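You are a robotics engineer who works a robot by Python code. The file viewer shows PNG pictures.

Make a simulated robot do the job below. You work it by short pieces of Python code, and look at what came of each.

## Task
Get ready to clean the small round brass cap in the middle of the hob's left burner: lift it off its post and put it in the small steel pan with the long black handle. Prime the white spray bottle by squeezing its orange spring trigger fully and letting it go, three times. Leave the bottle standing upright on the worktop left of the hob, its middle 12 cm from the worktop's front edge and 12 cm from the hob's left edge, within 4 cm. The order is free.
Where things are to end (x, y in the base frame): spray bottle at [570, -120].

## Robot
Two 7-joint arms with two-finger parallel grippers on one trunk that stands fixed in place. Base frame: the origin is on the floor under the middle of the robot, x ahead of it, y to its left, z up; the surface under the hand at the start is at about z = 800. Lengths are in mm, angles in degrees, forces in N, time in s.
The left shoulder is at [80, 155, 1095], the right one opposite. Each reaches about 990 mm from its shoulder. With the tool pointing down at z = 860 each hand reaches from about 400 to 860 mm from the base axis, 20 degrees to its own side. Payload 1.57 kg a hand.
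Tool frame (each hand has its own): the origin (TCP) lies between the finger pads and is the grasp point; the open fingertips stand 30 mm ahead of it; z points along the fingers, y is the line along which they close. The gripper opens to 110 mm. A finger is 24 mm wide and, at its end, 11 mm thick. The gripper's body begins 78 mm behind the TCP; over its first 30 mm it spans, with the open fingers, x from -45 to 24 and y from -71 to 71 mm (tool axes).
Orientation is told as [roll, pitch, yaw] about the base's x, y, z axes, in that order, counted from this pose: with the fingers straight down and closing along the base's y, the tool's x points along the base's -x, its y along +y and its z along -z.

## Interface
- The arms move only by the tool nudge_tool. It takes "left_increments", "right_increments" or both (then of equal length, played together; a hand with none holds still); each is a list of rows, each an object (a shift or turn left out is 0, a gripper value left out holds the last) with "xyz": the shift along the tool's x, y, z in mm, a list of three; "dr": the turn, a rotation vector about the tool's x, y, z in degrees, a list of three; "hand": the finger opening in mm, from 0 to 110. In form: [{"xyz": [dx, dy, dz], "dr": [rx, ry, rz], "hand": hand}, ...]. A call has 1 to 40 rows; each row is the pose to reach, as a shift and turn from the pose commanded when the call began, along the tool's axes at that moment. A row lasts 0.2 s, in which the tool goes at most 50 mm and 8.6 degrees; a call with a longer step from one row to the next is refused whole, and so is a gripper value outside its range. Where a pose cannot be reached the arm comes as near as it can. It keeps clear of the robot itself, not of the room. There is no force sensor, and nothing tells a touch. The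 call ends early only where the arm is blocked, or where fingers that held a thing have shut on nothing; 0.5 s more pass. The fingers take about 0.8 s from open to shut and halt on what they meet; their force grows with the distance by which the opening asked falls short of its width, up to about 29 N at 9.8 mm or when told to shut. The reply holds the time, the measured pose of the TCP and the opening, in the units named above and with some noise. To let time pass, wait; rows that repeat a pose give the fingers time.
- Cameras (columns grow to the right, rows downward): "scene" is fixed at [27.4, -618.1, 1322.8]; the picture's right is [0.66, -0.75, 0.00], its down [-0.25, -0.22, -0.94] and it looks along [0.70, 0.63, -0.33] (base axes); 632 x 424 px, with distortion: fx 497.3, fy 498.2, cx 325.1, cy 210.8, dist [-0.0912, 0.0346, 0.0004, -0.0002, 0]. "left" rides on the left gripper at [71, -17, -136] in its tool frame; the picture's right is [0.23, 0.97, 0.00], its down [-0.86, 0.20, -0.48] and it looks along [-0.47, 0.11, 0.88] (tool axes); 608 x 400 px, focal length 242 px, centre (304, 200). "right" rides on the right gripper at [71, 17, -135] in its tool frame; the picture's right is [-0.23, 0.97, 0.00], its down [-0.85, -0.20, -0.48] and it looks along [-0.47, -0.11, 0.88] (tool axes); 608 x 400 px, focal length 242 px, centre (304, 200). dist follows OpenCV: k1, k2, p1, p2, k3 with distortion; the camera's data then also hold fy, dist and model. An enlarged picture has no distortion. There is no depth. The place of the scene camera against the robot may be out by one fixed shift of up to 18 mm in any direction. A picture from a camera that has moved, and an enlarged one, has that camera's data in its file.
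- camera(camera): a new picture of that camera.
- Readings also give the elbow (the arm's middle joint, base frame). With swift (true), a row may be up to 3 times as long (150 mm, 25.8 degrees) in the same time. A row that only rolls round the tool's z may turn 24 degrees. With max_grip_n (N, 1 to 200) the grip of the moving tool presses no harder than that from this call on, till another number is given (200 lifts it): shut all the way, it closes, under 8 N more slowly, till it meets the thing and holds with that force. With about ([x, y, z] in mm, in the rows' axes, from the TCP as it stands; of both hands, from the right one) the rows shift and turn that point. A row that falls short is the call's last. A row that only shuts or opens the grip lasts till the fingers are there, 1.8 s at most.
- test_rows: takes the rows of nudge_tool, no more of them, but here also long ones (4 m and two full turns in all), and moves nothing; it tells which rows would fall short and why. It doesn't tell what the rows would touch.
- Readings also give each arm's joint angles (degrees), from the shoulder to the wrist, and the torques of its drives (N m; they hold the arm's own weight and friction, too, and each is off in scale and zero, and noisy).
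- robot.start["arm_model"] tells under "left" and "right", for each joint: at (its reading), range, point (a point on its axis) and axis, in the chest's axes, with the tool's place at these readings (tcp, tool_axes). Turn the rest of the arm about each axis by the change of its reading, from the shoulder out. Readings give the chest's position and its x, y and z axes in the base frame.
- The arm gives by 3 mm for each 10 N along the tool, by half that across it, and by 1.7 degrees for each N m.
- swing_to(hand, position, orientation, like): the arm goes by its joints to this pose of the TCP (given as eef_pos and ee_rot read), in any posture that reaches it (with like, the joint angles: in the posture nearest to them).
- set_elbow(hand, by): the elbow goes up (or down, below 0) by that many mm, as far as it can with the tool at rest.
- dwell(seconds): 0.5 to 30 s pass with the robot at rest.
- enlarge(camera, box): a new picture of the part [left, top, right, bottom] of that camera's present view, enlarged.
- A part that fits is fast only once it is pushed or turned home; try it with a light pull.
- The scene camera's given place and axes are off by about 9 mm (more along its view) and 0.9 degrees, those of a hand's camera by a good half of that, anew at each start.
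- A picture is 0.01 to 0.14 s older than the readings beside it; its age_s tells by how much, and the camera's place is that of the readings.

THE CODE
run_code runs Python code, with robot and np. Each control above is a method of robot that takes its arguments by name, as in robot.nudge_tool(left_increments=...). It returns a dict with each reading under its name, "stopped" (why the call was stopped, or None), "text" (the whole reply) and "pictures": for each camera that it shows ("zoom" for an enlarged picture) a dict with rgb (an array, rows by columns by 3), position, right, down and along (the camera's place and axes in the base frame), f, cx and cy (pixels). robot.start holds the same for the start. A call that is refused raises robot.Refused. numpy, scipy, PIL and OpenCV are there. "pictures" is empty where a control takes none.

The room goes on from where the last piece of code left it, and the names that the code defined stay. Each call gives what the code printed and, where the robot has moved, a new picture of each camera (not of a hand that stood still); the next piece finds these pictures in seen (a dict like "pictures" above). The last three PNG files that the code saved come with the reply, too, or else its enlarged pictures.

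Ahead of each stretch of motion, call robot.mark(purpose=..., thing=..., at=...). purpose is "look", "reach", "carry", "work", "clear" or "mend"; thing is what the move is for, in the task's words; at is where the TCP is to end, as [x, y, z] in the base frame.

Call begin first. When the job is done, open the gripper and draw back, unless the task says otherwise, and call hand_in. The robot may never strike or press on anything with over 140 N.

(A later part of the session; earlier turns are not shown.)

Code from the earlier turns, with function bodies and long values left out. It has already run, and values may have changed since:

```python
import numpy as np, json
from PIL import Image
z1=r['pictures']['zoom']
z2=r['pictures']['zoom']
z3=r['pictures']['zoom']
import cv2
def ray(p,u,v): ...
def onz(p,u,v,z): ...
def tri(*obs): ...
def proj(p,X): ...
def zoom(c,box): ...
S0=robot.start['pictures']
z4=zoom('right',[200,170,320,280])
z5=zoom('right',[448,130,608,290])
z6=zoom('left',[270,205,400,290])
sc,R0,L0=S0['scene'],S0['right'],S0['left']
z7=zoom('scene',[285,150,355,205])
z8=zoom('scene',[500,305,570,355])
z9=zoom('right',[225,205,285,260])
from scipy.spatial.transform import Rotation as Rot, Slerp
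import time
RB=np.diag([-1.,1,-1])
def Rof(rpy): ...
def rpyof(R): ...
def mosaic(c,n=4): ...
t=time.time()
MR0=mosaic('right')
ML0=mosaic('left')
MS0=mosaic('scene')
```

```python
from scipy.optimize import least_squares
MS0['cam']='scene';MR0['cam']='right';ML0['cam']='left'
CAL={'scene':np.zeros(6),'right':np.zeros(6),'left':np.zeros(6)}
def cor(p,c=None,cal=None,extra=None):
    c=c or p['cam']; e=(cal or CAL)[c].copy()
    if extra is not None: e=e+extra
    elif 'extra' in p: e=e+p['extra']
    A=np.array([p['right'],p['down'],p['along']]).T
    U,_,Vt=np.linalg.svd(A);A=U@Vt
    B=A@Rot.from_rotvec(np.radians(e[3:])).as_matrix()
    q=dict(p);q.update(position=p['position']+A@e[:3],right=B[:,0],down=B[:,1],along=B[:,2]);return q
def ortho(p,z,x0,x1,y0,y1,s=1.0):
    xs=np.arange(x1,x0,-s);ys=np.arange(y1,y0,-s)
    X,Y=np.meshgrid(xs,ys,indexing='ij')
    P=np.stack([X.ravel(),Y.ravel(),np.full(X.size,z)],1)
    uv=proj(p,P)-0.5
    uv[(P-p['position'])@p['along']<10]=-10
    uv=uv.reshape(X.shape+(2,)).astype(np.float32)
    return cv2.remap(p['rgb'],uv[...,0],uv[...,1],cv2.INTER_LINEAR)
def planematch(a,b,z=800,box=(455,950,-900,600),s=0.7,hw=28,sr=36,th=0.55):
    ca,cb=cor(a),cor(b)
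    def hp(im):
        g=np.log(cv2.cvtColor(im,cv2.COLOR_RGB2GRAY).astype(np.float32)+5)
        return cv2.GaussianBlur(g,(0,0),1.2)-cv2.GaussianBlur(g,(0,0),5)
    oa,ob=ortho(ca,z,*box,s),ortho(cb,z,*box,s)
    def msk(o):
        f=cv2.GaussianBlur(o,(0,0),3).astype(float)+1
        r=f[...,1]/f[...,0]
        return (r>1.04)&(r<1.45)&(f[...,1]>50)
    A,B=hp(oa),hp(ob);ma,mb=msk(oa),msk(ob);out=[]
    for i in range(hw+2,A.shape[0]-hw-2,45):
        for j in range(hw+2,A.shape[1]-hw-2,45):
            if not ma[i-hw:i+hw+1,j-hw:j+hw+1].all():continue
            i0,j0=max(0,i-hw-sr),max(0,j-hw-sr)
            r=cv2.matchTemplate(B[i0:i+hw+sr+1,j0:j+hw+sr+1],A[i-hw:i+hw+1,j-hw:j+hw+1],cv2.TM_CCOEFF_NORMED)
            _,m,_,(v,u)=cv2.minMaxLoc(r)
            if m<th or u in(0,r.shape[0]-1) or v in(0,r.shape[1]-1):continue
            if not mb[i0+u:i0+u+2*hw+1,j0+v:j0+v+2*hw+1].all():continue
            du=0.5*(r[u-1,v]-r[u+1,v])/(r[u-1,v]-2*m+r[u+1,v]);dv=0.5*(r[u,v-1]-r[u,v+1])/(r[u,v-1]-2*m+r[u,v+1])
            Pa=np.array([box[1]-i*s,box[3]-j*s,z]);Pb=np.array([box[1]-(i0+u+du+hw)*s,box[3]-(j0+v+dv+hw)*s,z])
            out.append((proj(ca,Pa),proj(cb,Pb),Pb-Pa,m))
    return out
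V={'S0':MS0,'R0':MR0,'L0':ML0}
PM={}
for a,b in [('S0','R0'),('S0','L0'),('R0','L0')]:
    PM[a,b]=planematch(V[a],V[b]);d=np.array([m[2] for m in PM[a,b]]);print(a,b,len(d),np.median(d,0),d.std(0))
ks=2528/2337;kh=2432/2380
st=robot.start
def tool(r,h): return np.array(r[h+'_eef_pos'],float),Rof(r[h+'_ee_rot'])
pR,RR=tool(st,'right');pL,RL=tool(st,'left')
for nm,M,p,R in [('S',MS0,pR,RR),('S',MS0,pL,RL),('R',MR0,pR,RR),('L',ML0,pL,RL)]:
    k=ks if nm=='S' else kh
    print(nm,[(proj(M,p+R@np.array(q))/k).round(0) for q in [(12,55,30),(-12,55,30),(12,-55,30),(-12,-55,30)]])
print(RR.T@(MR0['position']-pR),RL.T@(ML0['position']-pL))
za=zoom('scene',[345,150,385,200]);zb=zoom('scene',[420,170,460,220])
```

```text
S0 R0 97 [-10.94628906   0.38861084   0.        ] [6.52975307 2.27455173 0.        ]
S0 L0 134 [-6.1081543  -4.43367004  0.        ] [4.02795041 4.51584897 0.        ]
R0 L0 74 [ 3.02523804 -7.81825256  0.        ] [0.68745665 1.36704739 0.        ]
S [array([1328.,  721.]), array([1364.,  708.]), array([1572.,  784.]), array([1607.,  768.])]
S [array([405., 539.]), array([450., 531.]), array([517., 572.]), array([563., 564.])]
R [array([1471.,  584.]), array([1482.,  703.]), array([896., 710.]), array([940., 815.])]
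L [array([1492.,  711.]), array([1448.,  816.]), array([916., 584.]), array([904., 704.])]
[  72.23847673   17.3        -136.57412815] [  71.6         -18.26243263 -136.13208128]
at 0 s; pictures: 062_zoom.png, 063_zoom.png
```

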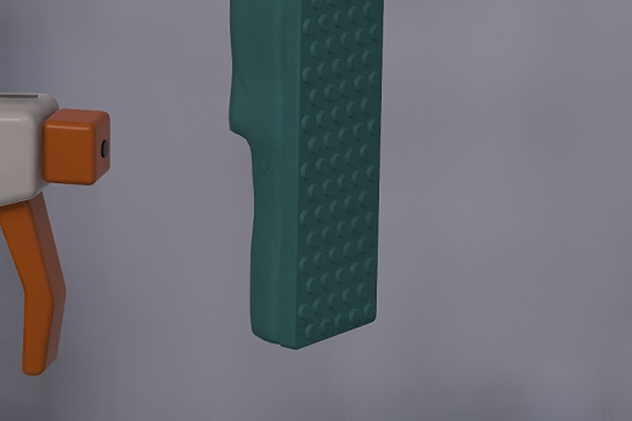

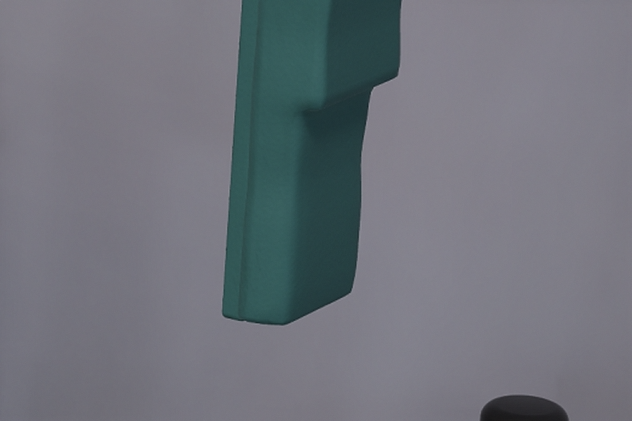

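```python
TOOL={('S0','right'):(pR,RR),('S0','left'):(pL,RL),('R0','right'):(pR,RR),('L0','left'):(pL,RL)}
# view, hand, sx, sy, opening, u,v
FT=[('S0','right',1,1,110,1341*ks,709*ks),('S0','right',-1,1,110,1377*ks,696*ks),('S0','right',1,-1,110,1589*ks,768*ks),
('S0','left',1,1,110,430*ks,537*ks),('S0','left',-1,1,110,471*ks,530*ks),('S0','left',1,-1,110,541*ks,569*ks),
('R0','right',1,1,110,1485*kh,590*kh),('R0','right',-1,1,110,1493*kh,704*kh),('R0','right',1,-1,110,892*kh,722*kh),('R0','right',-1,-1,110,934*kh,826*kh),
('L0','left',1,1,110,1466*kh,732*kh),('L0','left',-1,1,110,1424*kh,828*kh),('L0','left',1,-1,110,886*kh,604*kh),('L0','left',-1,-1,110,879*kh,716*kh)]
def tomos(z,M,u,v): return ((u-z['cx'])*M['f']/z['f']+M['cx'],(v-z['cy'])*M['f']/z['f']+M['cy'])
FP={'cap':{'S0':tomos(z8,MS0,318,203),'R0':tomos(z9,MR0,290,208)},
'elec':{'S0':tomos(z8,MS0,429,210),'R0':tomos(z9,MR0,231,250)},
'pin':{'S0':tomos(z8,MS0,212,185),'R0':tomos(z9,MR0,346,180)},
'j1':{'S0':tomos(z8,MS0,145,82),'R0':tomos(z9,MR0,454,240)},
'j2':{'S0':tomos(z8,MS0,311,77),'R0':tomos(z9,MR0,393,323)},
'j3':{'S0':tomos(z8,MS0,488,138),'R0':tomos(z9,MR0,277,345)},
'j4':{'S0':tomos(z8,MS0,576,236),'R0':tomos(z9,MR0,164,294)},
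'j7':{'S0':tomos(z8,MS0,146,251),'R0':tomos(z9,MR0,301,77)},
'trig':{'S0':tomos(z7,MS0,407,338),'R0':tomos(z5,MR0,462,257)},
'nozzle':{'S0':tomos(z7,MS0,470,135),'R0':tomos(z5,MR0,537,356)},
'hob':{'S0':(1377*ks,1390*ks),'R0':(1198*kh,372*kh),'L0':(160*kh,414*kh)},
'speck':{'S0':(1639*ks,1335*ks),'R0':(1194*kh,532*kh),'L0':(144*kh,547*kh)},
'riv1':{'S0':tomos(z3,MS0,262,199),'L0':tomos(z6,ML0,339,222)},
'barcode':{'S0':(1151*ks,994*ks),'R0':(1916*kh,629*kh)},
}
def planept(cs,uvs,z):
    return [onz(c,u,v,z) for c,(u,v) in zip(cs,uvs)]
def onzv(p,uv,z):
    d=np.outer((uv[:,0]-p['cx'])/p['f'],p['right'])+np.outer((uv[:,1]-p['cy'])/p['f'],p['down'])+p['along']
    return p['position']+d*((z-p['position'][2])/d[:,2])[:,None]
def BA():
    hv=[k for k in V if V[k]['cam']!='scene']
    def unpack(x):
        cal={'scene':x[0:6],'right':x[6:12],'left':x[12:18]}
        ex={k:x[22+6*i:28+6*i] for i,k in enumerate(hv)}
        return cal,ex,{k:cor(V[k],cal=cal,extra=ex.get(k,np.zeros(6))) for k in V}
    def res(x,show=False):
        cal,ex,C=unpack(x);zw,w,zt,do=800+x[18],11.5+x[19],30+x[20],x[21]
        r=[x[0:3]/12,x[3:6]/0.7,x[6:9]/3.5,x[9:12]/0.4,x[12:15]/3.5,x[15:18]/0.4,[x[18]/4,x[19]/0.7,x[20]/0.7,x[21]/0.5]]
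        for k in hv: r+= [ex[k][:3]/0.6,ex[k][3:]/0.1]
        for (a,b),ms in PM.items():
            if not ms: continue
            d=(onzv(C[a],np.array([m[0] for m in ms]),zw)-onzv(C[b],np.array([m[1] for m in ms]),zw))[:,:2]
            if show:print(a,b,len(d),np.median(np.abs(d),0).round(2))
            d=d.ravel()/0.7;r.append(np.sign(d)*np.sqrt(np.log1p(d*d)))
        for vw,h,sx,sy,op,u,v in FT:
            p,R=TOOL[vw,h];X=p+R@np.array([sx*w,sy*(op/2+do),zt])
            d=(proj(C[vw],X)-[u,v])*((X-C[vw]['position'])@C[vw]['along'])/C[vw]['f']
            if show:print(vw,h,d.round(1),end='; ')
            r.append(d/(1.0 if vw[0]=='S' else 0.5))
        for n,o in FP.items():
            A=np.zeros((3,3));b=np.zeros(3);rs=[]
            for k,(u,v) in o.items():
                oo,d=ray(C[k],u,v);M=np.eye(3)-np.outer(d,d);A+=M;b+=M@oo;rs.append((oo,M))
            X=np.linalg.solve(A,b)
            for oo,M in rs:
                d=M@(X-oo)/0.4;r.append(np.sign(d)*np.sqrt(np.log1p(d*d)))
            if show:print('\n',n,X.round(1),[round(float(np.linalg.norm(M@(X-oo))),1) for oo,M in rs],end='')
        return np.concatenate([np.ravel(q) for q in r])
    x0=np.zeros(22+6*len(hv));x0[:18]=np.concatenate([CAL['scene'],CAL['right'],CAL['left']])
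    s=least_squares(res,x0);res(s.x,True)
    cal,ex,C=unpack(s.x)
    for k in cal: CAL[k]=cal[k].copy()
    for k in ex: V[k]['extra']=ex[k].copy()
    print('\n',{k:v.round(2) for k,v in cal.items()},s.x[18:22].round(2),{k:v.round(2) for k,v in ex.items()})
    return C
C=BA()
```

```text
S0 R0 97 [0.04 0.05]
S0 L0 134 [0.05 0.05]
R0 L0 74 [0.02 0.04]
S0 right [ 0.4 -0.5]; S0 right [-0.1 -0.4]; S0 right [-0.1 -0.3]; S0 left [-0.9  0.3]; S0 left [-0.2  0.2]; S0 left [0.1 0.1]; R0 right [-0.3  0.2]; R0 right [0.1 0.5]; R0 right [0. 0.]; R0 right [ 0.1 -0.6]; L0 left [-0.2 -0.1]; L0 left [0.  0.2]; L0 left [ 0.4 -0.1]; L0 left [-0.2 -0. ]; 
 cap [ 785.6 -409.   851.8] [0.5, 0.5]
 elec [ 793.2 -428.7  855.2] [0.1, 0.1]
 pin [ 779.7 -389.9  851.3] [0.1, 0.1]
 j1 [ 805.5 -365.   854. ] [0.0, 0.0]
 j2 [ 830.8 -391.3  854.2] [0.1, 0.1]
 j3 [ 831.2 -428.1  853.8] [0.1, 0.1]
 j4 [ 804.6 -453.8  854.3] [0.1, 0.1]
 j7 [ 742.3 -390.4  854.1] [0.1, 0.1]
 trig [ 778.8   43.2 1000.8] [0.3, 0.3]
 nozzle [ 791.2   30.8 1058.4] [0.1, 0.1]
 hob [ 552.  -239.2  811.1] [1.5, 1.4, 1.8]
 speck [ 636.6 -280.1  802.9] [34.2, 25.4, 11.0]
 riv1 [728.8 401.4 848.8] [0.2, 0.2]
 barcode [741.1  72.  829.8] [0.1, 0.1]
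 {'scene': array([-0.89,  6.73, -6.87,  0.14, -0.45,  0.4 ]), 'right': array([-1.35, -0.41,  2.53,  0.36,  0.21,  0.13]), 'left': array([ 2.61, -2.19, -2.43,  0.18,  0.63, -0.05])} [-0.91 -0.06 -0.09  0.81] {'R0': array([-0.04, -0.01,  0.07,  0.02,  0.01,  0.01]), 'L0': array([ 0.08, -0.06, -0.07,  0.01,  0.04, -0.  ])}
at 0 s; pictures: none, as the robot has not moved
```

```python
del FP['speck']; del FP['hob']
import io,contextlib
with contextlib.redirect_stdout(io.StringIO()): C=BA()
print(CAL)
def onplane(p,u,v,P,n):
    o,d=ray(p,u,v);return o+d*((np.array(P)-o)@n)/(d@n)
c8=cor(z8,'scene');c3=cor(z3,'scene');c7=cor(z7,'scene');c1=cor(z1,'scene');c6=cor(z6,'left');c5=cor(z5,'right');c9=cor(z9,'right')
cap=np.array([786.3,-409.5,852]);n=cap-c8['position'];n[2]=0;n/=np.linalg.norm(n)
a,b=onplane(c8,244,228,cap,n),onplane(c8,387,245,cap,n);print('cap sides',a,b,np.linalg.norm(a-b))
print('cap near bottom',onplane(c8,312,278,cap-13.5*n,n),'near top',onplane(c8,316,235,cap-12*n,n))
# pan rim
rs=[(201,205),(215,222),(260,238),(310,240),(360,235),(410,215),(230,175),(300,156),(350,155)]
rl=[(81,215),(100,162),(150,118),(230,101),(300,120),(350,165),(366,215),(345,270),(88,255)]
def f(x):
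    return [np.linalg.norm(onz(c,u,v,x[2])[:2]-x[:2])-x[3] for c,l in((c3,rs),(c6,rl)) for u,v in l]
s=least_squares(f,[720,340,870,65]);print('pan',s.x,s.fun.round(1))
# bottle
print('nozzle',tri((c7,470,135),(c5,537,356)),'tip',tri((c7,407,338),(c5,462,257)))
print('collar bottom centre',tri((c7,268,297),(C['R0'],2285*kh,866*kh)))
for nm,o in dict(bl=[(1128,978),(1946,605),(819,886)],br=[(1176,985),(1875,643),(766,893)]).items():
    print(nm,tri((C['S0'],o[0][0]*ks,o[0][1]*ks),(C['L0'],o[2][0]*kh,o[2][1]*kh)))
for nm,(u,v),z in [('front edge',(322,966),799),('front edge',(1250,1560),799),('balsamic base',(1085,895),799),('timer',(1358,995),799),('pot',(1703,1070),799),('back',(1250,835),799),('back',(2000,1055),799)]:
    print(nm,onz(C['S0'],u*ks,v*ks,z).round(0))
zc=zoom('right',[530,180,608,285]); zd=zoom('right',[455,140,545,205]); ze=zoom('scene',[285,235,345,290])
```

```text
{'scene': array([-0.96242492,  6.71852331, -6.88879586,  0.13676994, -0.44779077,
        0.39674646]), 'right': array([-1.34146624, -0.39122282,  2.52166555,  0.36754811,  0.20487802,
        0.13079269]), 'left': array([ 2.62327725, -2.20380361, -2.41447943,  0.17911567,  0.63213265,
       -0.04910233])}
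cap sides [ 782.68420239 -396.53744668  842.12667678] [ 789.97031982 -422.65801422  845.76340684] 27.36050732802386
cap near bottom [ 773.49744443 -413.84791321  842.27853737] near top [ 774.80856147 -412.9654842   851.49398661]
pan [726.4259575  337.8773985  868.23322919  70.03798029] [-0.1 -1.4  1.3  1.8  3.1 -1.9  1.4  2.9 -0.2 -1.3 -1.   0.6  0.5 -1.4
 -2.1 -0.7 -0.6 -0.9]
nozzle (array([ 791.5,   30.9, 1058.3]), [0.1, 0.1]) tip (array([ 779. ,   43.4, 1000.7]), [0.2, 0.2])
collar bottom centre (array([ 759.6,   74.6, 1010. ]), [2.3, 2.3])
bl (array([735.6,  86.7, 836.9]), [1.1, 1.1])
br (array([746.7,  57.3, 837.6]), [0.9, 0.9])
front edge [455. 564. 799.]
front edge [ 453. -253.  799.]
balsamic base [873. 263. 799.]
timer [872.  15. 799.]
pot [ 925. -198.  799.]
back [1042.  251.  799.]
back [1056. -321.  799.]
at 0 s; pictures: 064_zoom.png, 065_zoom.png, 066_zoom.png
```

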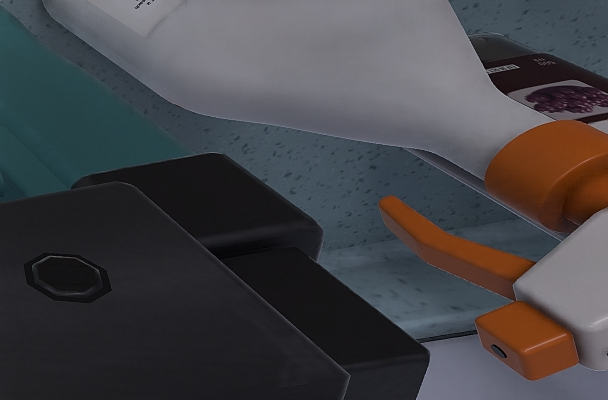

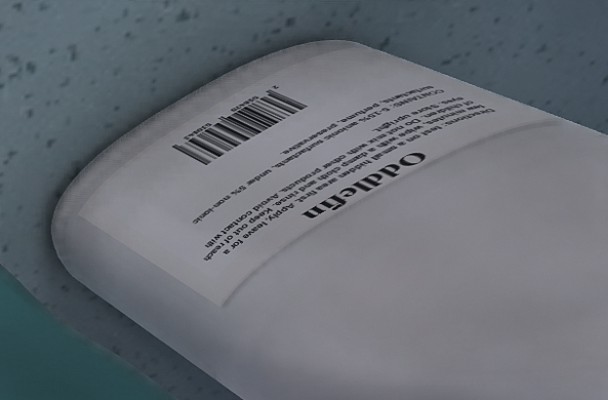

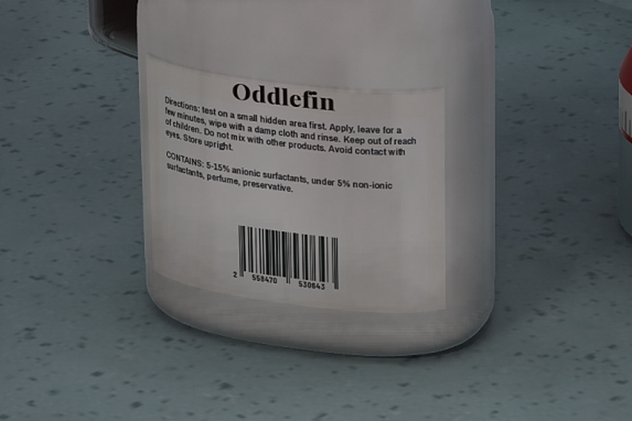

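```python
cc=cor(zc,'right');cd=cor(zd,'right');ce=cor(ze,'scene')
A1,_=tri((ce,238,226),(cd,307,105));A2,_=tri((ce,338,239),(cd,205,174));print(A1,A2,np.degrees(np.arctan2(*(A2-A1)[1::-1])))
# collar as a vertical cylinder from tangents
T=[(c7,210,270),(c7,327,270),(cc,565,120),(cc,515,214)]
def f(x):
    r=[]
    for c,u,v in T:
        o,d=ray(c,u,v);n=np.array([d[1],-d[0]]);n/=np.linalg.norm(n);r.append(abs((x[:2]-o[:2])@n)-x[2])
    return r
s=least_squares(f,[765,80,17]);print('collar',s.x,s.fun)
N,_=tri((c7,470,135),(cc,499,351));print(N,np.degrees(np.arctan2(N[1]-s.x[1],N[0]-s.x[0])))
BC=np.array([s.x[0],s.x[1],0]);th=np.arctan2(N[1]-s.x[1],N[0]-s.x[0]);ef=np.array([np.cos(th),np.sin(th),0]);en=np.array([-ef[1],ef[0],0])
for nm,u,v,off in [('tip back',395,337,-6),('tip front',414,338,-6),('knee back',397,265,-6),('knee front',421,265,-6),('top back',370,190,-6),('top front',400,182,-6),('tail low',143,238,-12),('tail back',125,215,-12),('tail root',200,206,-12),('collar bottom',255,313,-17),('collar top',255,252,-17),('head top',300,87,0),('neck end',221,390,0)]:
    P=onplane(c7,u,v,BC+en*off,en);print(nm,round((P-BC)@ef,1),round(P[2],1))
AM=robot.start['arm_model'];CH=np.array(st['chest position']);CA=np.array(st['chest axes']).T
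def fk(h,q,allp=False):
    m=AM[h];R=np.eye(3);t=np.zeros(3);pts=[]
    for i in range(7):
        p=np.array(m['point'][i]);a=np.array(m['axis'][i]);pts.append(CH+CA@(R@p+t))
        Ri=Rot.from_rotvec(a/np.linalg.norm(a)*np.radians(q[i]-m['at'][i])).as_matrix()
        t=t+R@(p-Ri@p);R=R@Ri
    P=CH+CA@(R@np.array(m['tcp'])+t);Rt=CA@R@np.array(m['tool_axes']).T
    return (P,Rt,np.array(pts)) if allp else (P,Rt)
def ik(h,P,R,q0,w=0.02):
    rg=np.array(AM[h]['range'])
    def f(q):
        p,r=fk(h,q);return np.concatenate([p-P,Rot.from_matrix(r@R.T).as_rotvec()*300,w*(q-q0)])
    s=least_squares(f,np.clip(q0,rg[:,0]+.1,rg[:,1]-.1),bounds=(rg[:,0],rg[:,1]));return s.x,np.linalg.norm(s.fun[:6])
qR=np.array(st['right_joint angles']);qL=np.array(st['left_joint angles'])
CMD={'right':(pR.copy(),RR.copy()),'left':(pL.copy(),RL.copy())}
def row(h,P,R,hand=None):
    p0,R0_=CMD[h];d={'xyz':(R0_.T@(np.array(P)-p0)).tolist(),'dr':Rot.from_matrix(R0_.T@R).as_rotvec(degrees=True).tolist()}
    if hand is not None:d['hand']=float(hand)
    return d
for pit in (0,-5,-10,-15):
    R=Rof([0,pit,-70.8]);P=np.array([786.3,-409.5,842])-30*R[:,2]
    print(pit,ik('right',P,R,qR));print(robot.test_rows(right_increments=[row('right',P+[0,0,70],R),row('right',P,R)])['text'])
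```

```text
[733.7  84.5 839. ] [751.  60. 836.] -54.77322648717946
collar [774.7061864   91.52550901  16.65501705] [-0.03055301 -0.04295729  0.03069585  0.04281445]
[ 790.6   30.2 1058.6] -75.47026580836709
tip back 43.2 999.8
tip front 49.2 1000.3
knee back 44.0 1020.8
knee front 51.4 1021.7
top back 35.8 1041.3
top front 45.1 1044.6
tail low -34.0 1020.4
tail back -39.8 1026.5
tail root -15.1 1032.1
collar bottom 4.8 1004.7
collar top 5.2 1022.5
head top 11.0 1066.5
neck end -16.4 973.8
0 (array([18.95271552, 79.70855484, -3.45569249, 12.12796946, -5.26544188,
       84.54267634, 51.6306176 ]), np.float64(4.900302479200917))
right hand would fall short: row 1, 2 (row 1: the arm is stretched; short by 15.0 mm and 3.0 degrees; no clear posture reaches the last pose from here; it does with the tool turned by [-7.0, -14.0, 0.0] degrees about the base axes)
-5 (array([15.54132024, 72.09043526, -9.8269289 , 29.2941667 , -3.46891549,
       72.92970956, 53.4146444 ]), np.float64(0.04423554938119417))
every row is in reach
-10 (array([ 11.72141081,  67.71856549, -14.62448639,  40.3396703 ,
        -3.71287612,  64.03446307,  55.56640532]), np.float64(0.021285587769899812))
every row is in reach
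-15 (array([  7.82462976,  65.3426246 , -19.00835087,  47.87491584,
        -4.76172044,  57.08811923,  58.28435719]), np.float64(0.01394752622941256))
every row is in reach
at 0 s; pictures: scene
```

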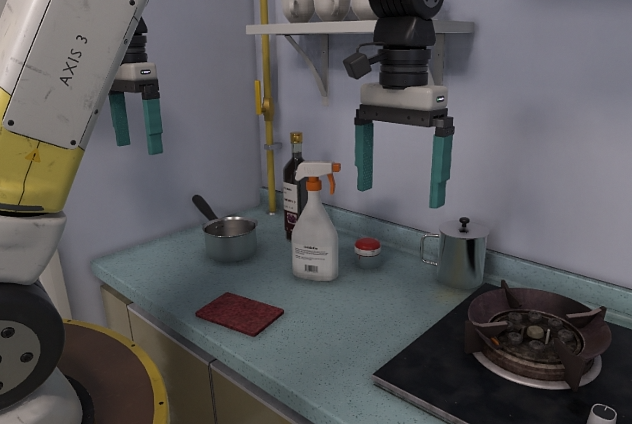

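```python
def f(x):
    return [np.linalg.norm(onz(c,u,v,x[2])[:2]-x[:2])-x[3] for c,l in((c8,[(173,228),(452,285),(190,198),(240,183),(440,250),(410,325)]),(c9,[(207,180),(388,185),(270,113),(295,260),(360,235),(222,135)])) for u,v in l]
s=least_squares(f,[786,-409,840,28]);print('hole',s.x,s.fun.round(1))
Rp=Rof([0,-24,37]);Pp=np.array([724,336,812])-30*Rp[:,2]
q,e=ik('right',Pp,Rp,np.array([50,60,0,40,0,60,0.]));print(q,e,fk('right',q,True)[2].round(0))
print('left now',fk('left',qL,True)[2].round(0))
print(robot.test_rows(right_increments=[row('right',[600,50,980],Rof([0,-15,10])),row('right',Pp-100*Rp[:,2],Rp),row('right',Pp,Rp)])['text'])
def camat(h,P,R):
    M,(p,r)=(C['L0'],(pL,RL)) if h=='left' else (C['R0'],(pR,RR))
    T=R@r.T;return dict(position=P+T@(M['position']-p),right=T@M['right'],down=T@M['down'],along=T@M['along'],f=241.7,cx=304,cy=200)
for P,rpy in [([385,370,1170],[-25,-10,10]),([385,370,1180],[-25,-20,0]),([385,370,1180],[-20,-25,0]),([385,370,1180],[-30,-15,10]),([385,370,1180],[-30,0,30])]:
    c=camat('left',np.array(P),Rof(rpy));q,e=ik('left',np.array(P),Rof(rpy),qL);print(rpy,q.round(0),round(e,1),proj(c,[[765,85,1066],[780,43,1000],[765,85,800],[726,338,800],[570,-120,1020],[570,-120,800]]).round(0).tolist(),fk('left',q,True)[2][[3,5]].round(0).tolist())
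```

```text
hole [ 786.01767246 -409.49806278  839.96990174   26.70866731] [ 0.2  0.1  0.4  0.1  0.4  0.5 -0.7  0.6 -0.5  0.6 -1.7  0.1]
[-34.78257369  74.10156654   4.70918074  51.70203984 -18.29072252
  36.70108931   9.81798642] 0.009609005726133903 [[  80. -132.  947.]
 [  80. -156. 1095.]
 [ 173.  -97. 1137.]
 [ 397.   54. 1200.]
 [ 487.  127. 1178.]
 [ 635.  269. 1061.]
 [ 658.  286.  997.]]
left now [[  80.  130.  947.]
 [  80.  154. 1095.]
 [  78.  173. 1211.]
 [ 113.  219. 1482.]
 [ 230.  229. 1481.]
 [ 453.  234. 1402.]
 [ 453.  234. 1332.]]
every row is in reach
[-25, -10, 10] [ 21.  -4. -24. 109.  18.  76. -43.] 0.0 [[158.0, 234.0], [169.0, 213.0], [237.0, 181.0], [313.0, 217.0], [92.0, 100.0], [184.0, 85.0]] [[83.0, 234.0, 1481.0], [329.0, 464.0, 1387.0]]
[-25, -20, 0] [ 19.  -5. -28. 110.  23.  76. -59.] 0.0 [[207.0, 235.0], [213.0, 214.0], [268.0, 174.0], [346.0, 196.0], [129.0, 128.0], [203.0, 93.0]] [[73.0, 233.0, 1481.0], [310.0, 473.0, 1387.0]]
[-20, -25, 0] [ 11. -11. -33. 114.  21.  67. -58.] 0.0 [[200.0, 224.0], [204.0, 202.0], [257.0, 157.0], [338.0, 176.0], [105.0, 117.0], [180.0, 74.0]] [[36.0, 229.0, 1479.0], [288.0, 453.0, 1387.0]]
[-30, -15, 10] [ 22.  -4. -27. 109.  25.  77. -50.] 0.0 [[188.0, 219.0], [199.0, 199.0], [261.0, 169.0], [335.0, 205.0], [129.0, 94.0], [211.0, 76.0]] [[80.0, 235.0, 1481.0], [310.0, 480.0, 1383.0]]
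[-30, 0, 30] [ 23.  -3. -24. 108.  21.  79. -23.] 0.0 [[123.0, 174.0], [143.0, 157.0], [223.0, 154.0], [284.0, 215.0], [108.0, 11.0], [209.0, 40.0]] [[86.0, 236.0, 1481.0], [324.0, 475.0, 1390.0]]
at 0 s; pictures: scene
```

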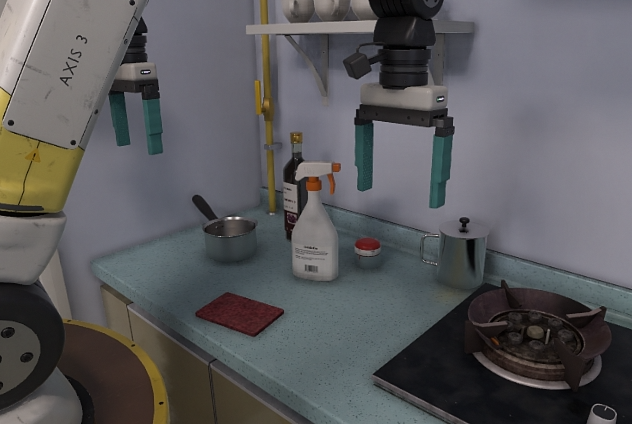

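```python
from scipy.interpolate import PchipInterpolator
from scipy.ndimage import gaussian_filter1d
def plan(h,wps,v=40,w=7,n=None,blend=25,ramp=2.5):
    Ps=[CMD[h][0]]+[np.array(p,float) for p,_ in wps];Rs=[CMD[h][1]]+[r for _,r in wps]
    L=[0]
    for i in range(1,len(Ps)):
        L.append(L[-1]+max(np.linalg.norm(Ps[i]-Ps[i-1])/v,np.degrees(Rot.from_matrix(Rs[i]@Rs[i-1].T).magnitude())/w,1e-3))
    L=np.array(L);s=np.linspace(0,L[-1],801)
    P=np.stack([np.interp(s,L,[p[k] for p in Ps]) for k in range(3)],1)
    Q=Slerp(L,Rot.from_matrix(np.array(Rs)))(s).as_quat()
    for i in range(1,len(Q)):
        if Q[i]@Q[i-1]<0:Q[i]*=-1
    X=np.hstack([P,Q])
    if len(wps)>1 and blend>0:
        sg=blend/v/(s[1]-s[0]);X=gaussian_filter1d(np.pad(X,((800,800),(0,0)),mode='reflect',reflect_type='odd'),sg,axis=0)[800:-800]
    n=n or int(np.ceil(L[-1]+ramp))
    t=np.linspace(0,n,2001);rr=min(ramp,n/2);sp=np.minimum(1,np.minimum(t,n-t)/rr);u=np.cumsum(sp);u=(u-u[0])/(u[-1]-u[0])
    us=np.interp(np.arange(1,n+1),t,u)*L[-1]
    Y=np.stack([np.interp(us,s,X[:,k]) for k in range(7)],1)
    out=[(y[:3],Rot.from_quat(y[3:]).as_matrix()) for y in Y];out[-1]=(Ps[-1],Rs[-1]);return out
def rows(h,path,hand=None):
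    hs=hand if isinstance(hand,(list,np.ndarray)) else [hand]*len(path)
    return [row(h,P,R,g) for (P,R),g in zip(path,hs)]
def go(right=None,left=None,rh=None,lh=None,**kw):
    global last
    a={}
    if right:a['right_increments']=rows('right',right,rh)
    if left:a['left_increments']=rows('left',left,lh)
    last=robot.nudge_tool(**a,**kw);print(last['text'])
    for h,p in(('right',right),('left',left)):
        if p:
            CMD[h]=(np.array(p[-1][0]),p[-1][1]);P,R=tool(last,h)
            print(h,'err',(P-CMD[h][0]).round(1),Rot.from_matrix(R@CMD[h][1].T).as_rotvec(degrees=True).round(2))
    return last
Rc=Rof([0,-6,-70.8]);tipc=np.array([786.2,-409.5,843.5]);Pc=tipc-30*Rc[:,2]
pr=plan('right',[(Pc+[-15,10,115],Rof([0,-6,-66])),(Pc+[0,0,45],Rc)],v=38,w=7)
pl=plan('left',[([400,340,1200],Rof([0,-40,-28]))],n=len(pr))
hs=list(np.interp(np.arange(len(pr)),[0,len(pr)-5],[104,38]))
print(len(pr),ik('left',pl[-1][0],pl[-1][1],qL))
tr=robot.test_rows(right_increments=rows('right',pr,hs),left_increments=rows('left',pl))['text'];print(tr)
if 'every row' in tr:
    robot.mark(purpose='reach',thing='small round brass cap',at=Pc.round(0).tolist())
    go(pr,pl,hs)
```

```text
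14 (array([-30.3165999 , -34.27984037, -50.17485409, 121.59555174,
        -4.90025204,  51.62049667, -50.35868164]), np.float64(0.01284265774297875))
every row is in reach
time: 4.0
left_eef_pos: [398.8, 340.2, 1201.3]
left_ee_rot: [0.0, -40.0, -28.1]
left_gripper_width: 110.2
left_joint angles: [-1.4, -22.1, -36.9, 121.9, 19.2, 54.6, -75.4]
left_joint torques: [0.2, -0.19, 3.61, -8.91, 0.59, -0.31, 0.13]
left_elbow: [-39.0, 238.0, 1461.7]
right_eef_pos: [783.5, -406.2, 922.1]
right_ee_rot: [0.0, -5.9, -70.8]
right_gripper_width: 37.7
right_joint angles: [13.2, 66.9, -15.2, 32.8, 0.7, 74.3, 52.1]
right_joint torques: [-3.33, -26.16, -0.72, -9.4, -0.05, 0.06, 0.04]
right_elbow: [441.2, -265.3, 1198.3]
left joints allow a turn about the tool's z of: [180.0, -270.0]
right joints allow a turn about the tool's z of: [130.0, -230.0]
chest position: [83.3, -0.9, 1094.7]
chest axes: [[1.0, 0.0, -0.0028], [0.0, 1.0, 0.0], [0.0028, 0.0, 1.0]]
right err [-1.7  0.3  3.8] [ 0.09  0.03 -0.  ]
left err [-1.2  0.2  1.3] [-0.  -0.  -0.1]
at 4 s; pictures: scene, right, left
```

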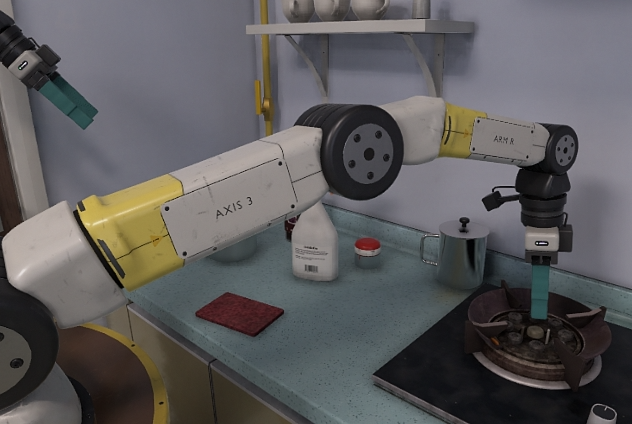

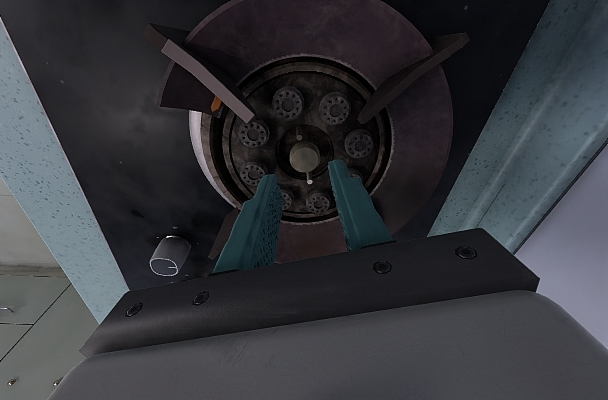

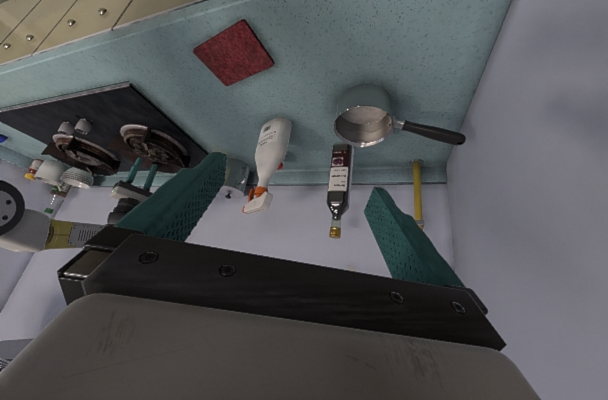

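```python
r1=last
MR1=mosaic('right');MR1['cam']='right';ML1=mosaic('left');ML1['cam']='left'
pR1,RR1=tool(r1,'right');pL1,RL1=tool(r1,'left')
print(RR1.T@(MR1['position']-pR1),RL1.T@(ML1['position']-pL1))
print(MR1['position'],seen['right']['position'],r1['pictures']['right']['position'] if r1['pictures'] else None)
y1=zoom('right',[245,115,365,195]);y2=zoom('scene',[500,295,580,350]);y3=zoom('left',[215,150,315,220])
def overlay(z,c,pts,name):
    im=z['rgb'].copy();q=cor(z,c)
    for P in pts:
        u,v=proj(q,P);cv2.drawMarker(im,(int(round(u)),int(round(v))),(255,255,0),cv2.MARKER_CROSS,7,1)
    Image.fromarray(im).save(name)
def tips(p,R,op): return [p+R@np.array([sx*11.45,sy*(op/2+0.8),29.9]) for sx in(1,-1) for sy in(1,-1)]
pts=[[786.2,-409.5,852],[793.2,-428.7,855.2],[779.7,-389.9,851.3],[830.8,-391.3,854.2],[742.3,-390.4,854.1]]+tips(pR1,RR1,37.7)
overlay(y1,'right',pts,'a.png');overlay(y2,'scene',pts,'b.png');overlay(y3,'left',[N,[779,43.4,1000.7]],'c.png')
```

```text
[  71.12188542   17.70129392 -134.62392658] [  71.892501    -18.78572222 -134.8637273 ]
[ 772.4 -320.5 1048.7] [ 772.4 -320.5 1048.7] None
at 4 s; pictures: a.png, b.png, c.png
```

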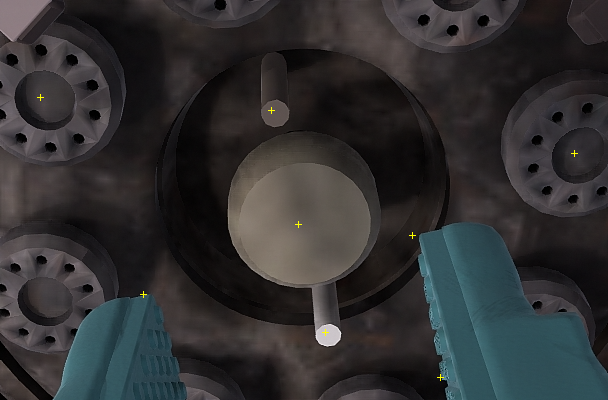

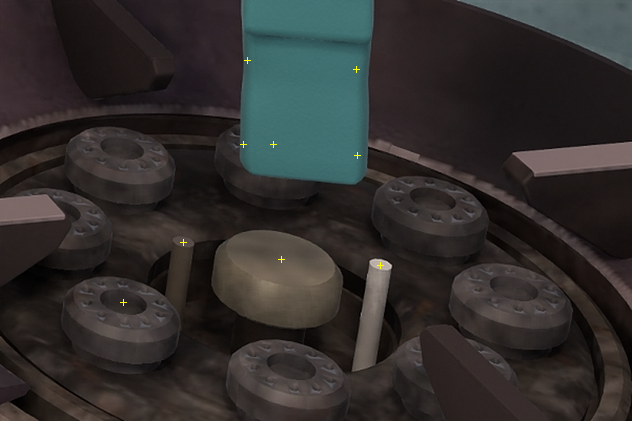

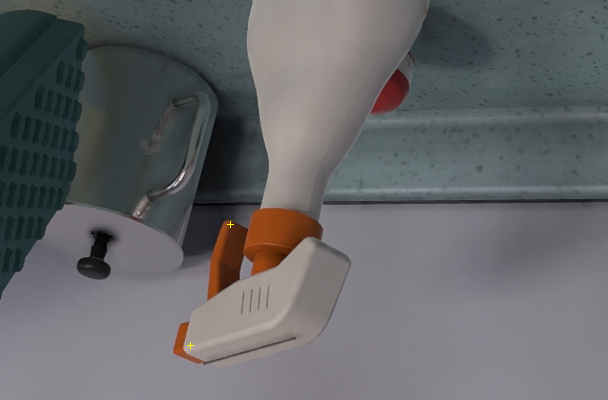

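```python
OFF=np.array([-1.2,0.3,2.6])   # measured minus commanded
CMD['right']=(CMD['right'][0]+OFF,CMD['right'][1])
robot.mark(purpose='reach',thing='small round brass cap',at=Pc.round(0).tolist())
p=plan('right',[(Pc,Rc)],v=14,ramp=2.5);print(len(p))
p=p+[p[-1]]
go(p,rh=[38]*(len(p)-1)+[0],max_grip_n=18)
y1=zoom('right',[245,130,365,210]);y2=zoom('scene',[500,295,580,350])
```

```text
6
time: 6.7
left_eef_pos: [399.1, 340.2, 1201.1]
left_ee_rot: [-0.1, -40.0, -28.1]
left_gripper_width: 110.2
left_joint angles: [-1.4, -22.0, -36.9, 121.9, 19.2, 54.6, -75.4]
left_joint torques: [0.21, -0.2, 3.48, -9.14, 0.65, -0.21, 0.04]
left_elbow: [-39.0, 238.0, 1461.7]
right_eef_pos: [786.2, -407.0, 873.7]
right_ee_rot: [0.0, -6.0, -70.8]
right_gripper_width: 25.7
right_joint angles: [13.6, 70.1, -15.1, 33.7, 0.8, 70.1, 52.3]
right_joint torques: [-3.07, -25.1, 0.28, -8.55, -0.01, 0.05, -0.01]
right_elbow: [447.9, -270.8, 1177.2]
right joints allow a turn about the tool's z of: [130.0, -230.0]
chest position: [83.3, -0.9, 1094.7]
chest axes: [[1.0, 0.0, -0.0028], [0.0, 1.0, 0.0], [0.0028, 0.0, 1.0]]
right err [ 1.  -0.5  0.4] [0. 0. 0.]
at 7 s; pictures: scene, right, 115_zoom.png, 116_zoom.png
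```

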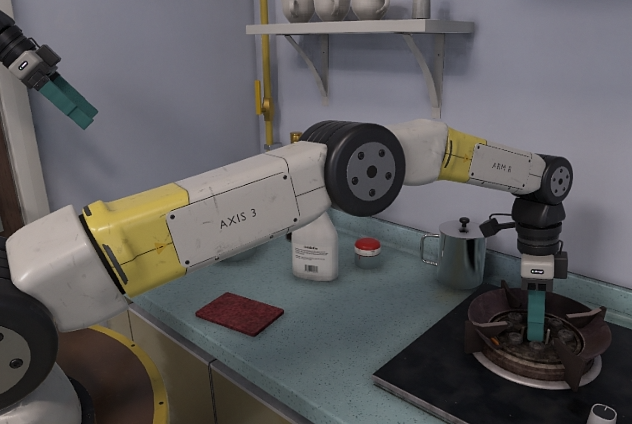

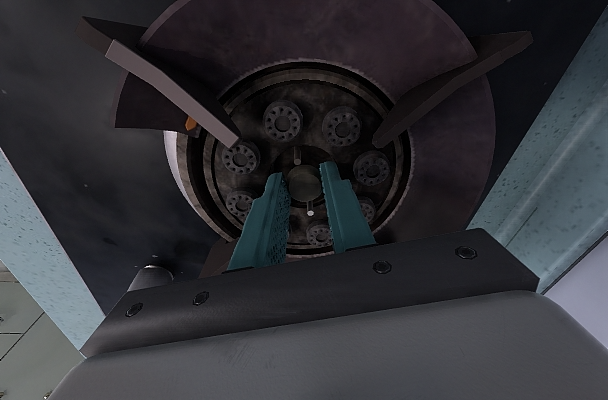

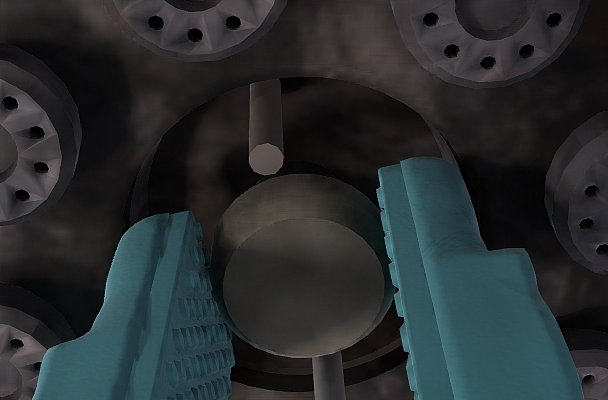

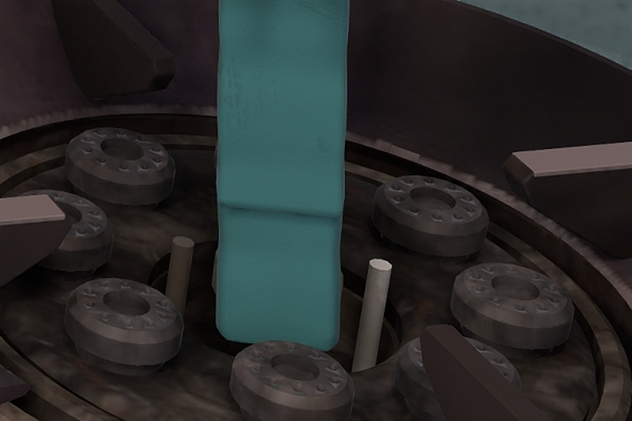

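```python
robot.mark(purpose='carry',thing='small round brass cap',at=Pp.round(0).tolist())
p=plan('right',[(Pc+[0,0,62],Rc)],v=20,ramp=3);print(len(p))
go(p)
y1=zoom('right',[245,115,380,210]);y2=zoom('scene',[495,285,585,355])
```

```text
7
time: 8.4
left_eef_pos: [399.1, 340.2, 1201.1]
left_ee_rot: [-0.1, -40.0, -28.1]
left_gripper_width: 110.2
left_joint angles: [-1.4, -22.0, -36.9, 121.9, 19.2, 54.6, -75.4]
left_joint torques: [-0.05, -0.53, 3.43, -9.14, 0.65, -0.26, 0.09]
left_elbow: [-39.0, 238.0, 1461.7]
right_eef_pos: [785.5, -406.0, 935.9]
right_ee_rot: [0.0, -6.0, -70.8]
right_gripper_width: 25.7
right_joint angles: [13.2, 67.0, -15.2, 30.1, 0.6, 76.7, 52.0]
right_joint torques: [-3.27, -26.63, -0.38, -9.87, -0.02, -0.06, -0.04]
right_elbow: [442.8, -268.9, 1197.6]
right joints allow a turn about the tool's z of: [120.0, -230.0]
chest position: [83.5, -1.0, 1094.6]
chest axes: [[1.0, 0.0, -0.0029], [0.0, 1.0, 0.0001], [0.0029, -0.0001, 1.0]]
right err [0.3 0.5 0.6] [0. 0. 0.]
at 8 s; pictures: scene, right, 119_zoom.png, 120_zoom.png
```

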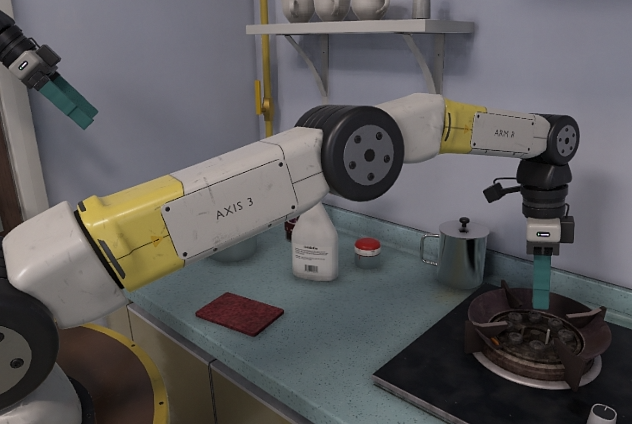

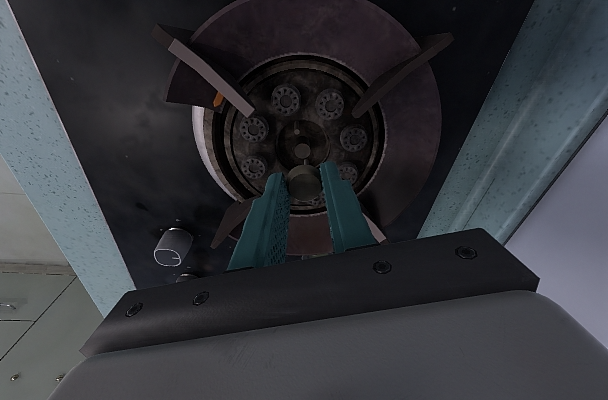

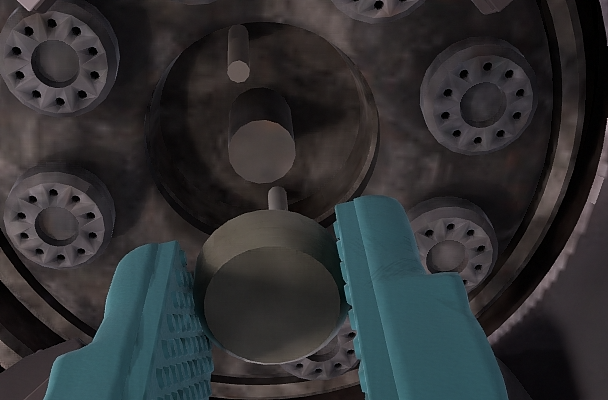

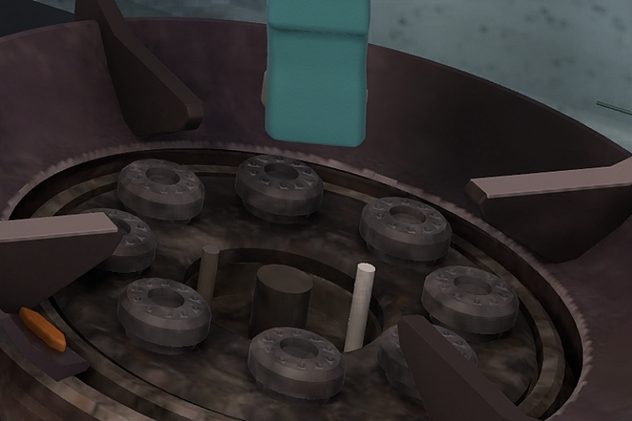

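```python
V['L1']=ML1;V['R1']=MR1
def toolfromcam(M,h):
    # nominal mount, averaged from the readings
    A=np.array([M['right'],M['down'],M['along']]).T
    M0,R0_=(MR0,RR) if h=='right' else (ML0,RL)
    A0=np.array([M0['right'],M0['down'],M0['along']]).T
    R=Rot.from_matrix(A@A0.T@R0_).as_matrix()
    return M['position']-R@np.array([71.3,17.2,-135.2] if h=='right' else [71.4,-17.5,-135.6]),R
TOOL={('S0','right'):toolfromcam(MR0,'right'),('S0','left'):toolfromcam(ML0,'left'),('R0','right'):toolfromcam(MR0,'right'),('L0','left'):toolfromcam(ML0,'left')}
for a,b in [('S0','L1'),('L0','L1'),('R0','L1'),('R0','R1')]:
    PM[a,b]=planematch(V[a],V[b]);print(a,b,len(PM[a,b]))
ya=dict(f=241.7*5,cx=(304-(305-60.8))*5,cy=(200-115)*5)
for k,uv in dict(elec=(328,335),pin=(275,113),j7=(45,100)).items(): FP[k]['R1']=tomos(ya,MR1,*uv)
C=BA()
y3=zoom('left',[225,165,300,220]);y4=zoom('left',[315,78,415,153]);y5=zoom('left',[225,110,325,185])
```

```text
S0 L1 163
L0 L1 115
R0 L1 125
R0 R1 7
S0 R0 97 [0.04 0.05]
S0 L0 134 [0.05 0.06]
R0 L0 74 [0.02 0.04]
S0 L1 163 [0.05 0.04]
L0 L1 115 [0.03 0.02]
R0 L1 125 [0.03 0.02]
R0 R1 7 [0.04 0.03]
S0 right [ 0.2 -1. ]; S0 right [-0.4 -0.9]; S0 right [-0.3 -0.8]; S0 left [-0.8  0.6]; S0 left [-0.1  0.5]; S0 left [0.2 0.4]; R0 right [-0.1  0.1]; R0 right [0.3 0.4]; R0 right [-0.1 -0. ]; R0 right [-0.  -0.6]; L0 left [-0.4 -0.2]; L0 left [-0.1  0.1]; L0 left [ 0.6 -0. ]; L0 left [-0.  -0.1]; 
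 cap [ 784.6 -408.8  853.2] [0.5, 0.5]
 elec [ 792.2 -428.4  856.5] [0.1, 0.0, 0.1]
 pin [ 778.9 -389.7  852.5] [0.1, 0.1, 0.1]
 j1 [ 804.4 -364.8  855.4] [0.0, 0.0]
 j2 [ 829.7 -391.1  855.5] [0.0, 0.0]
 j3 [ 830.1 -427.8  855.1] [0.1, 0.1]
 j4 [ 803.5 -453.5  855.6] [0.1, 0.1]
 j7 [ 741.6 -390.2  855.2] [0.1, 0.2, 0.1]
 trig [ 777.9   42.7 1001.9] [0.3, 0.3]
 nozzle [ 790.3   30.2 1059.4] [0.2, 0.2]
 riv1 [728.2 400.4 850.2] [0.2, 0.2]
 barcode [740.3  71.5 831.2] [0.1, 0.1]
 {'scene': array([-1.36,  5.97, -6.4 ,  0.14, -0.44,  0.41]), 'right': array([-1.89, -0.53,  1.71,  0.36,  0.17,  0.12]), 'left': array([ 1.97, -2.15, -3.44,  0.13,  0.68, -0.  ])} [ 0.55 -0.09 -0.17  0.69] {'R0': array([ 0.39, -0.03,  0.08,  0.02,  0.05,  0.04]), 'L0': array([ 0.01, -0.11,  0.17,  0.06, -0.  , -0.03]), 'L1': array([ 0.05,  0.05, -0.27, -0.05,  0.05,  0.03]), 'R1': array([-0.45,  0.02, -0.03, -0.  , -0.03, -0.03])}
at 8 s; pictures: 122_zoom.png, 123_zoom.png, 124_zoom.png
```

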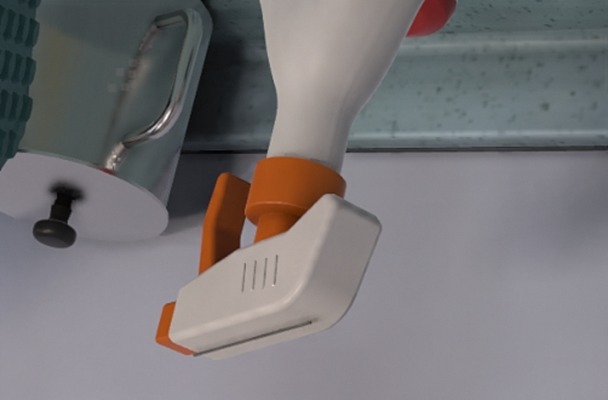

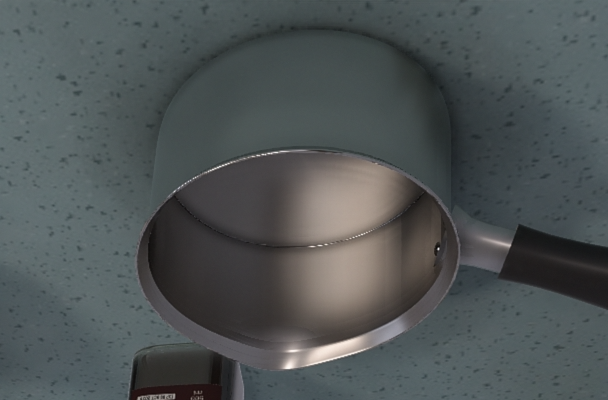

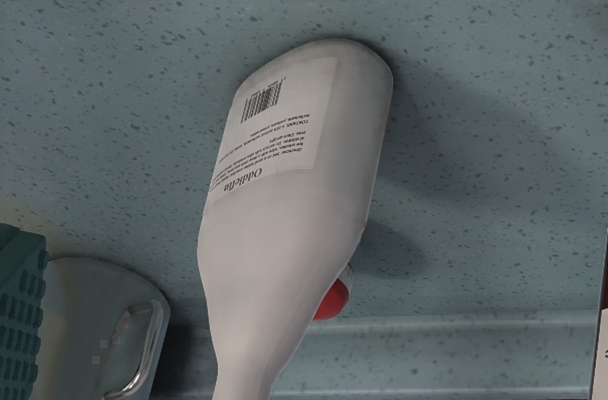

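```python
def cz(z,k):
    q=dict(z);return cor(q,V[k]['cam'],extra=V[k].get('extra',np.zeros(6)))
c7,c3,c1,ce=[cz(z,'S0') for z in(z7,z3,z1,ze)];cc,cd=cz(zc,'R0'),cz(zd,'R0');c6=cz(z6,'L0');d3,d4,d5=[cz(z,'L1') for z in(y3,y4,y5)]
T=[(c7,210,270),(c7,327,270),(d3,250,188),(d3,346,188)]
def f(x):
    r=[]
    for c,u,v in T:
        o,d=ray(c,u,v);n=np.array([d[1],-d[0]]);n/=np.linalg.norm(n);r.append(abs((x[:2]-o[:2])@n)-x[2])
    return r
s=least_squares(f,[765,80,17]);print('collar',s.x,s.fun)
N,_=tri((c7,470,135),(cc,499,351));print(N,np.degrees(np.arctan2(N[1]-s.x[1],N[0]-s.x[0])))
S1,e1=tri((c7,181,85),(d3,312,323));S2,e2=tri((c7,407,88),(d3,195,355));print(S1,e1,S2,e2,np.degrees(np.arctan2(*(S2-S1)[1::-1])))
A1,e1=tri((ce,238,226),(cd,307,105),(d5,277,103));A2,e2=tri((ce,338,239),(cd,205,174),(d5,241,123));print(A1,e1,A2,e2,np.degrees(np.arctan2(*(A2-A1)[1::-1])))
BC=np.array([s.x[0],s.x[1],0]);th=np.arctan2(*(S2-S1)[1::-1]);ef=np.array([np.cos(th),np.sin(th),0]);en=np.array([-ef[1],ef[0],0])
for nm,u,v,off in [('tip back',395,337,-6),('tip front',414,338,-6),('knee back',397,265,-6),('knee front',421,265,-6),('knee front far',434,262,6),('top back',370,190,-6),('top front',400,182,-6),('tail low',143,238,-12),('tail back',125,215,-12),('tail root',200,206,-12),('collar bottom',255,313,-17),('collar top',255,252,-17),('head top',300,87,0),('neck end',221,390,0),('neck',222,330,0)]:
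    P=onplane(c7,u,v,BC+en*off,en);print(nm,round((P-BC)@ef,1),round(P[2],1))
rl1=[(137,255),(160,205),(220,164),(300,149),(380,163),(440,203),(459,250),(445,295),(160,312)]
def f(x):
    return [np.linalg.norm(onz(c,u,v,x[2])[:2]-x[:2])-x[3] for c,l in((c3,rs),(c6,rl),(d4,rl1)) for u,v in l]
s=least_squares(f,[720,340,870,65]);print('pan',s.x,s.fun.round(1));PAN=s.x
def f(x):
    return [np.linalg.norm(onz(c,u,v,x[0])[:2]-PAN[:2])-x[1] for c,l in((c6,[(110,183),(150,216),(220,230),(290,210),(325,172)]),(d4,[(185,208),(230,236),(300,247),(370,232),(415,202)])) for u,v in l]
s=least_squares(f,[803,60]);print('pan floor',s.x,s.fun.round(1))
print('balsamic top',tri((C['S0'],1095*ks,490*ks),(C['L1'],335*4,235*4)))
```

```text
collar [765.45183895  82.98133547  16.45019399] [-0.04611514 -0.04390077  0.04541876  0.04459716]
[ 789.4   29.5 1059.7] -65.87786174352375
[ 755.7  106.  1068.1] [0.1, 0.1] [ 782.6   46.  1071.5] [0.0, 0.0] -65.85171622116091
[733.   84.3 840.1] [0.1, 0.1, 0.1] [747.5  56.9 839.7] [0.9, 1.5, 1.0] -62.11233751826853
tip back 38.9 1002.1
tip front 44.4 1002.3
knee back 39.6 1023.0
knee front 46.5 1023.5
knee front far 46.7 1021.0
top back 32.0 1043.8
top front 40.6 1046.7
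tail low -32.8 1026.6
tail back -38.0 1032.9
tail root -15.6 1037.2
collar bottom 1.8 1009.2
collar top 2.1 1026.8
head top 10.1 1069.9
neck end -15.0 979.8
neck -14.3 997.7
pan [725.16813643 336.95389943 869.64549483  69.40161769] [-0.  -1.4  1.5  2.1  3.7 -1.1  1.7  3.5  0.5 -1.1 -0.9  0.7  0.7 -1.
 -1.5  0.1  0.4 -0.5 -0.8 -0.4  0.4  0.1 -1.  -1.4 -1.2 -0.9 -2. ]
pan floor [803.40193055  64.1683231 ] [-0.3 -0.9 -0.8  1.2  0.7  0.1 -0.   0.1  0.4 -0.4]
balsamic top (array([ 890.9,  260.3, 1088.6]), [3.1, 3.1])
at 8 s; pictures: none, as the robot has not moved
```

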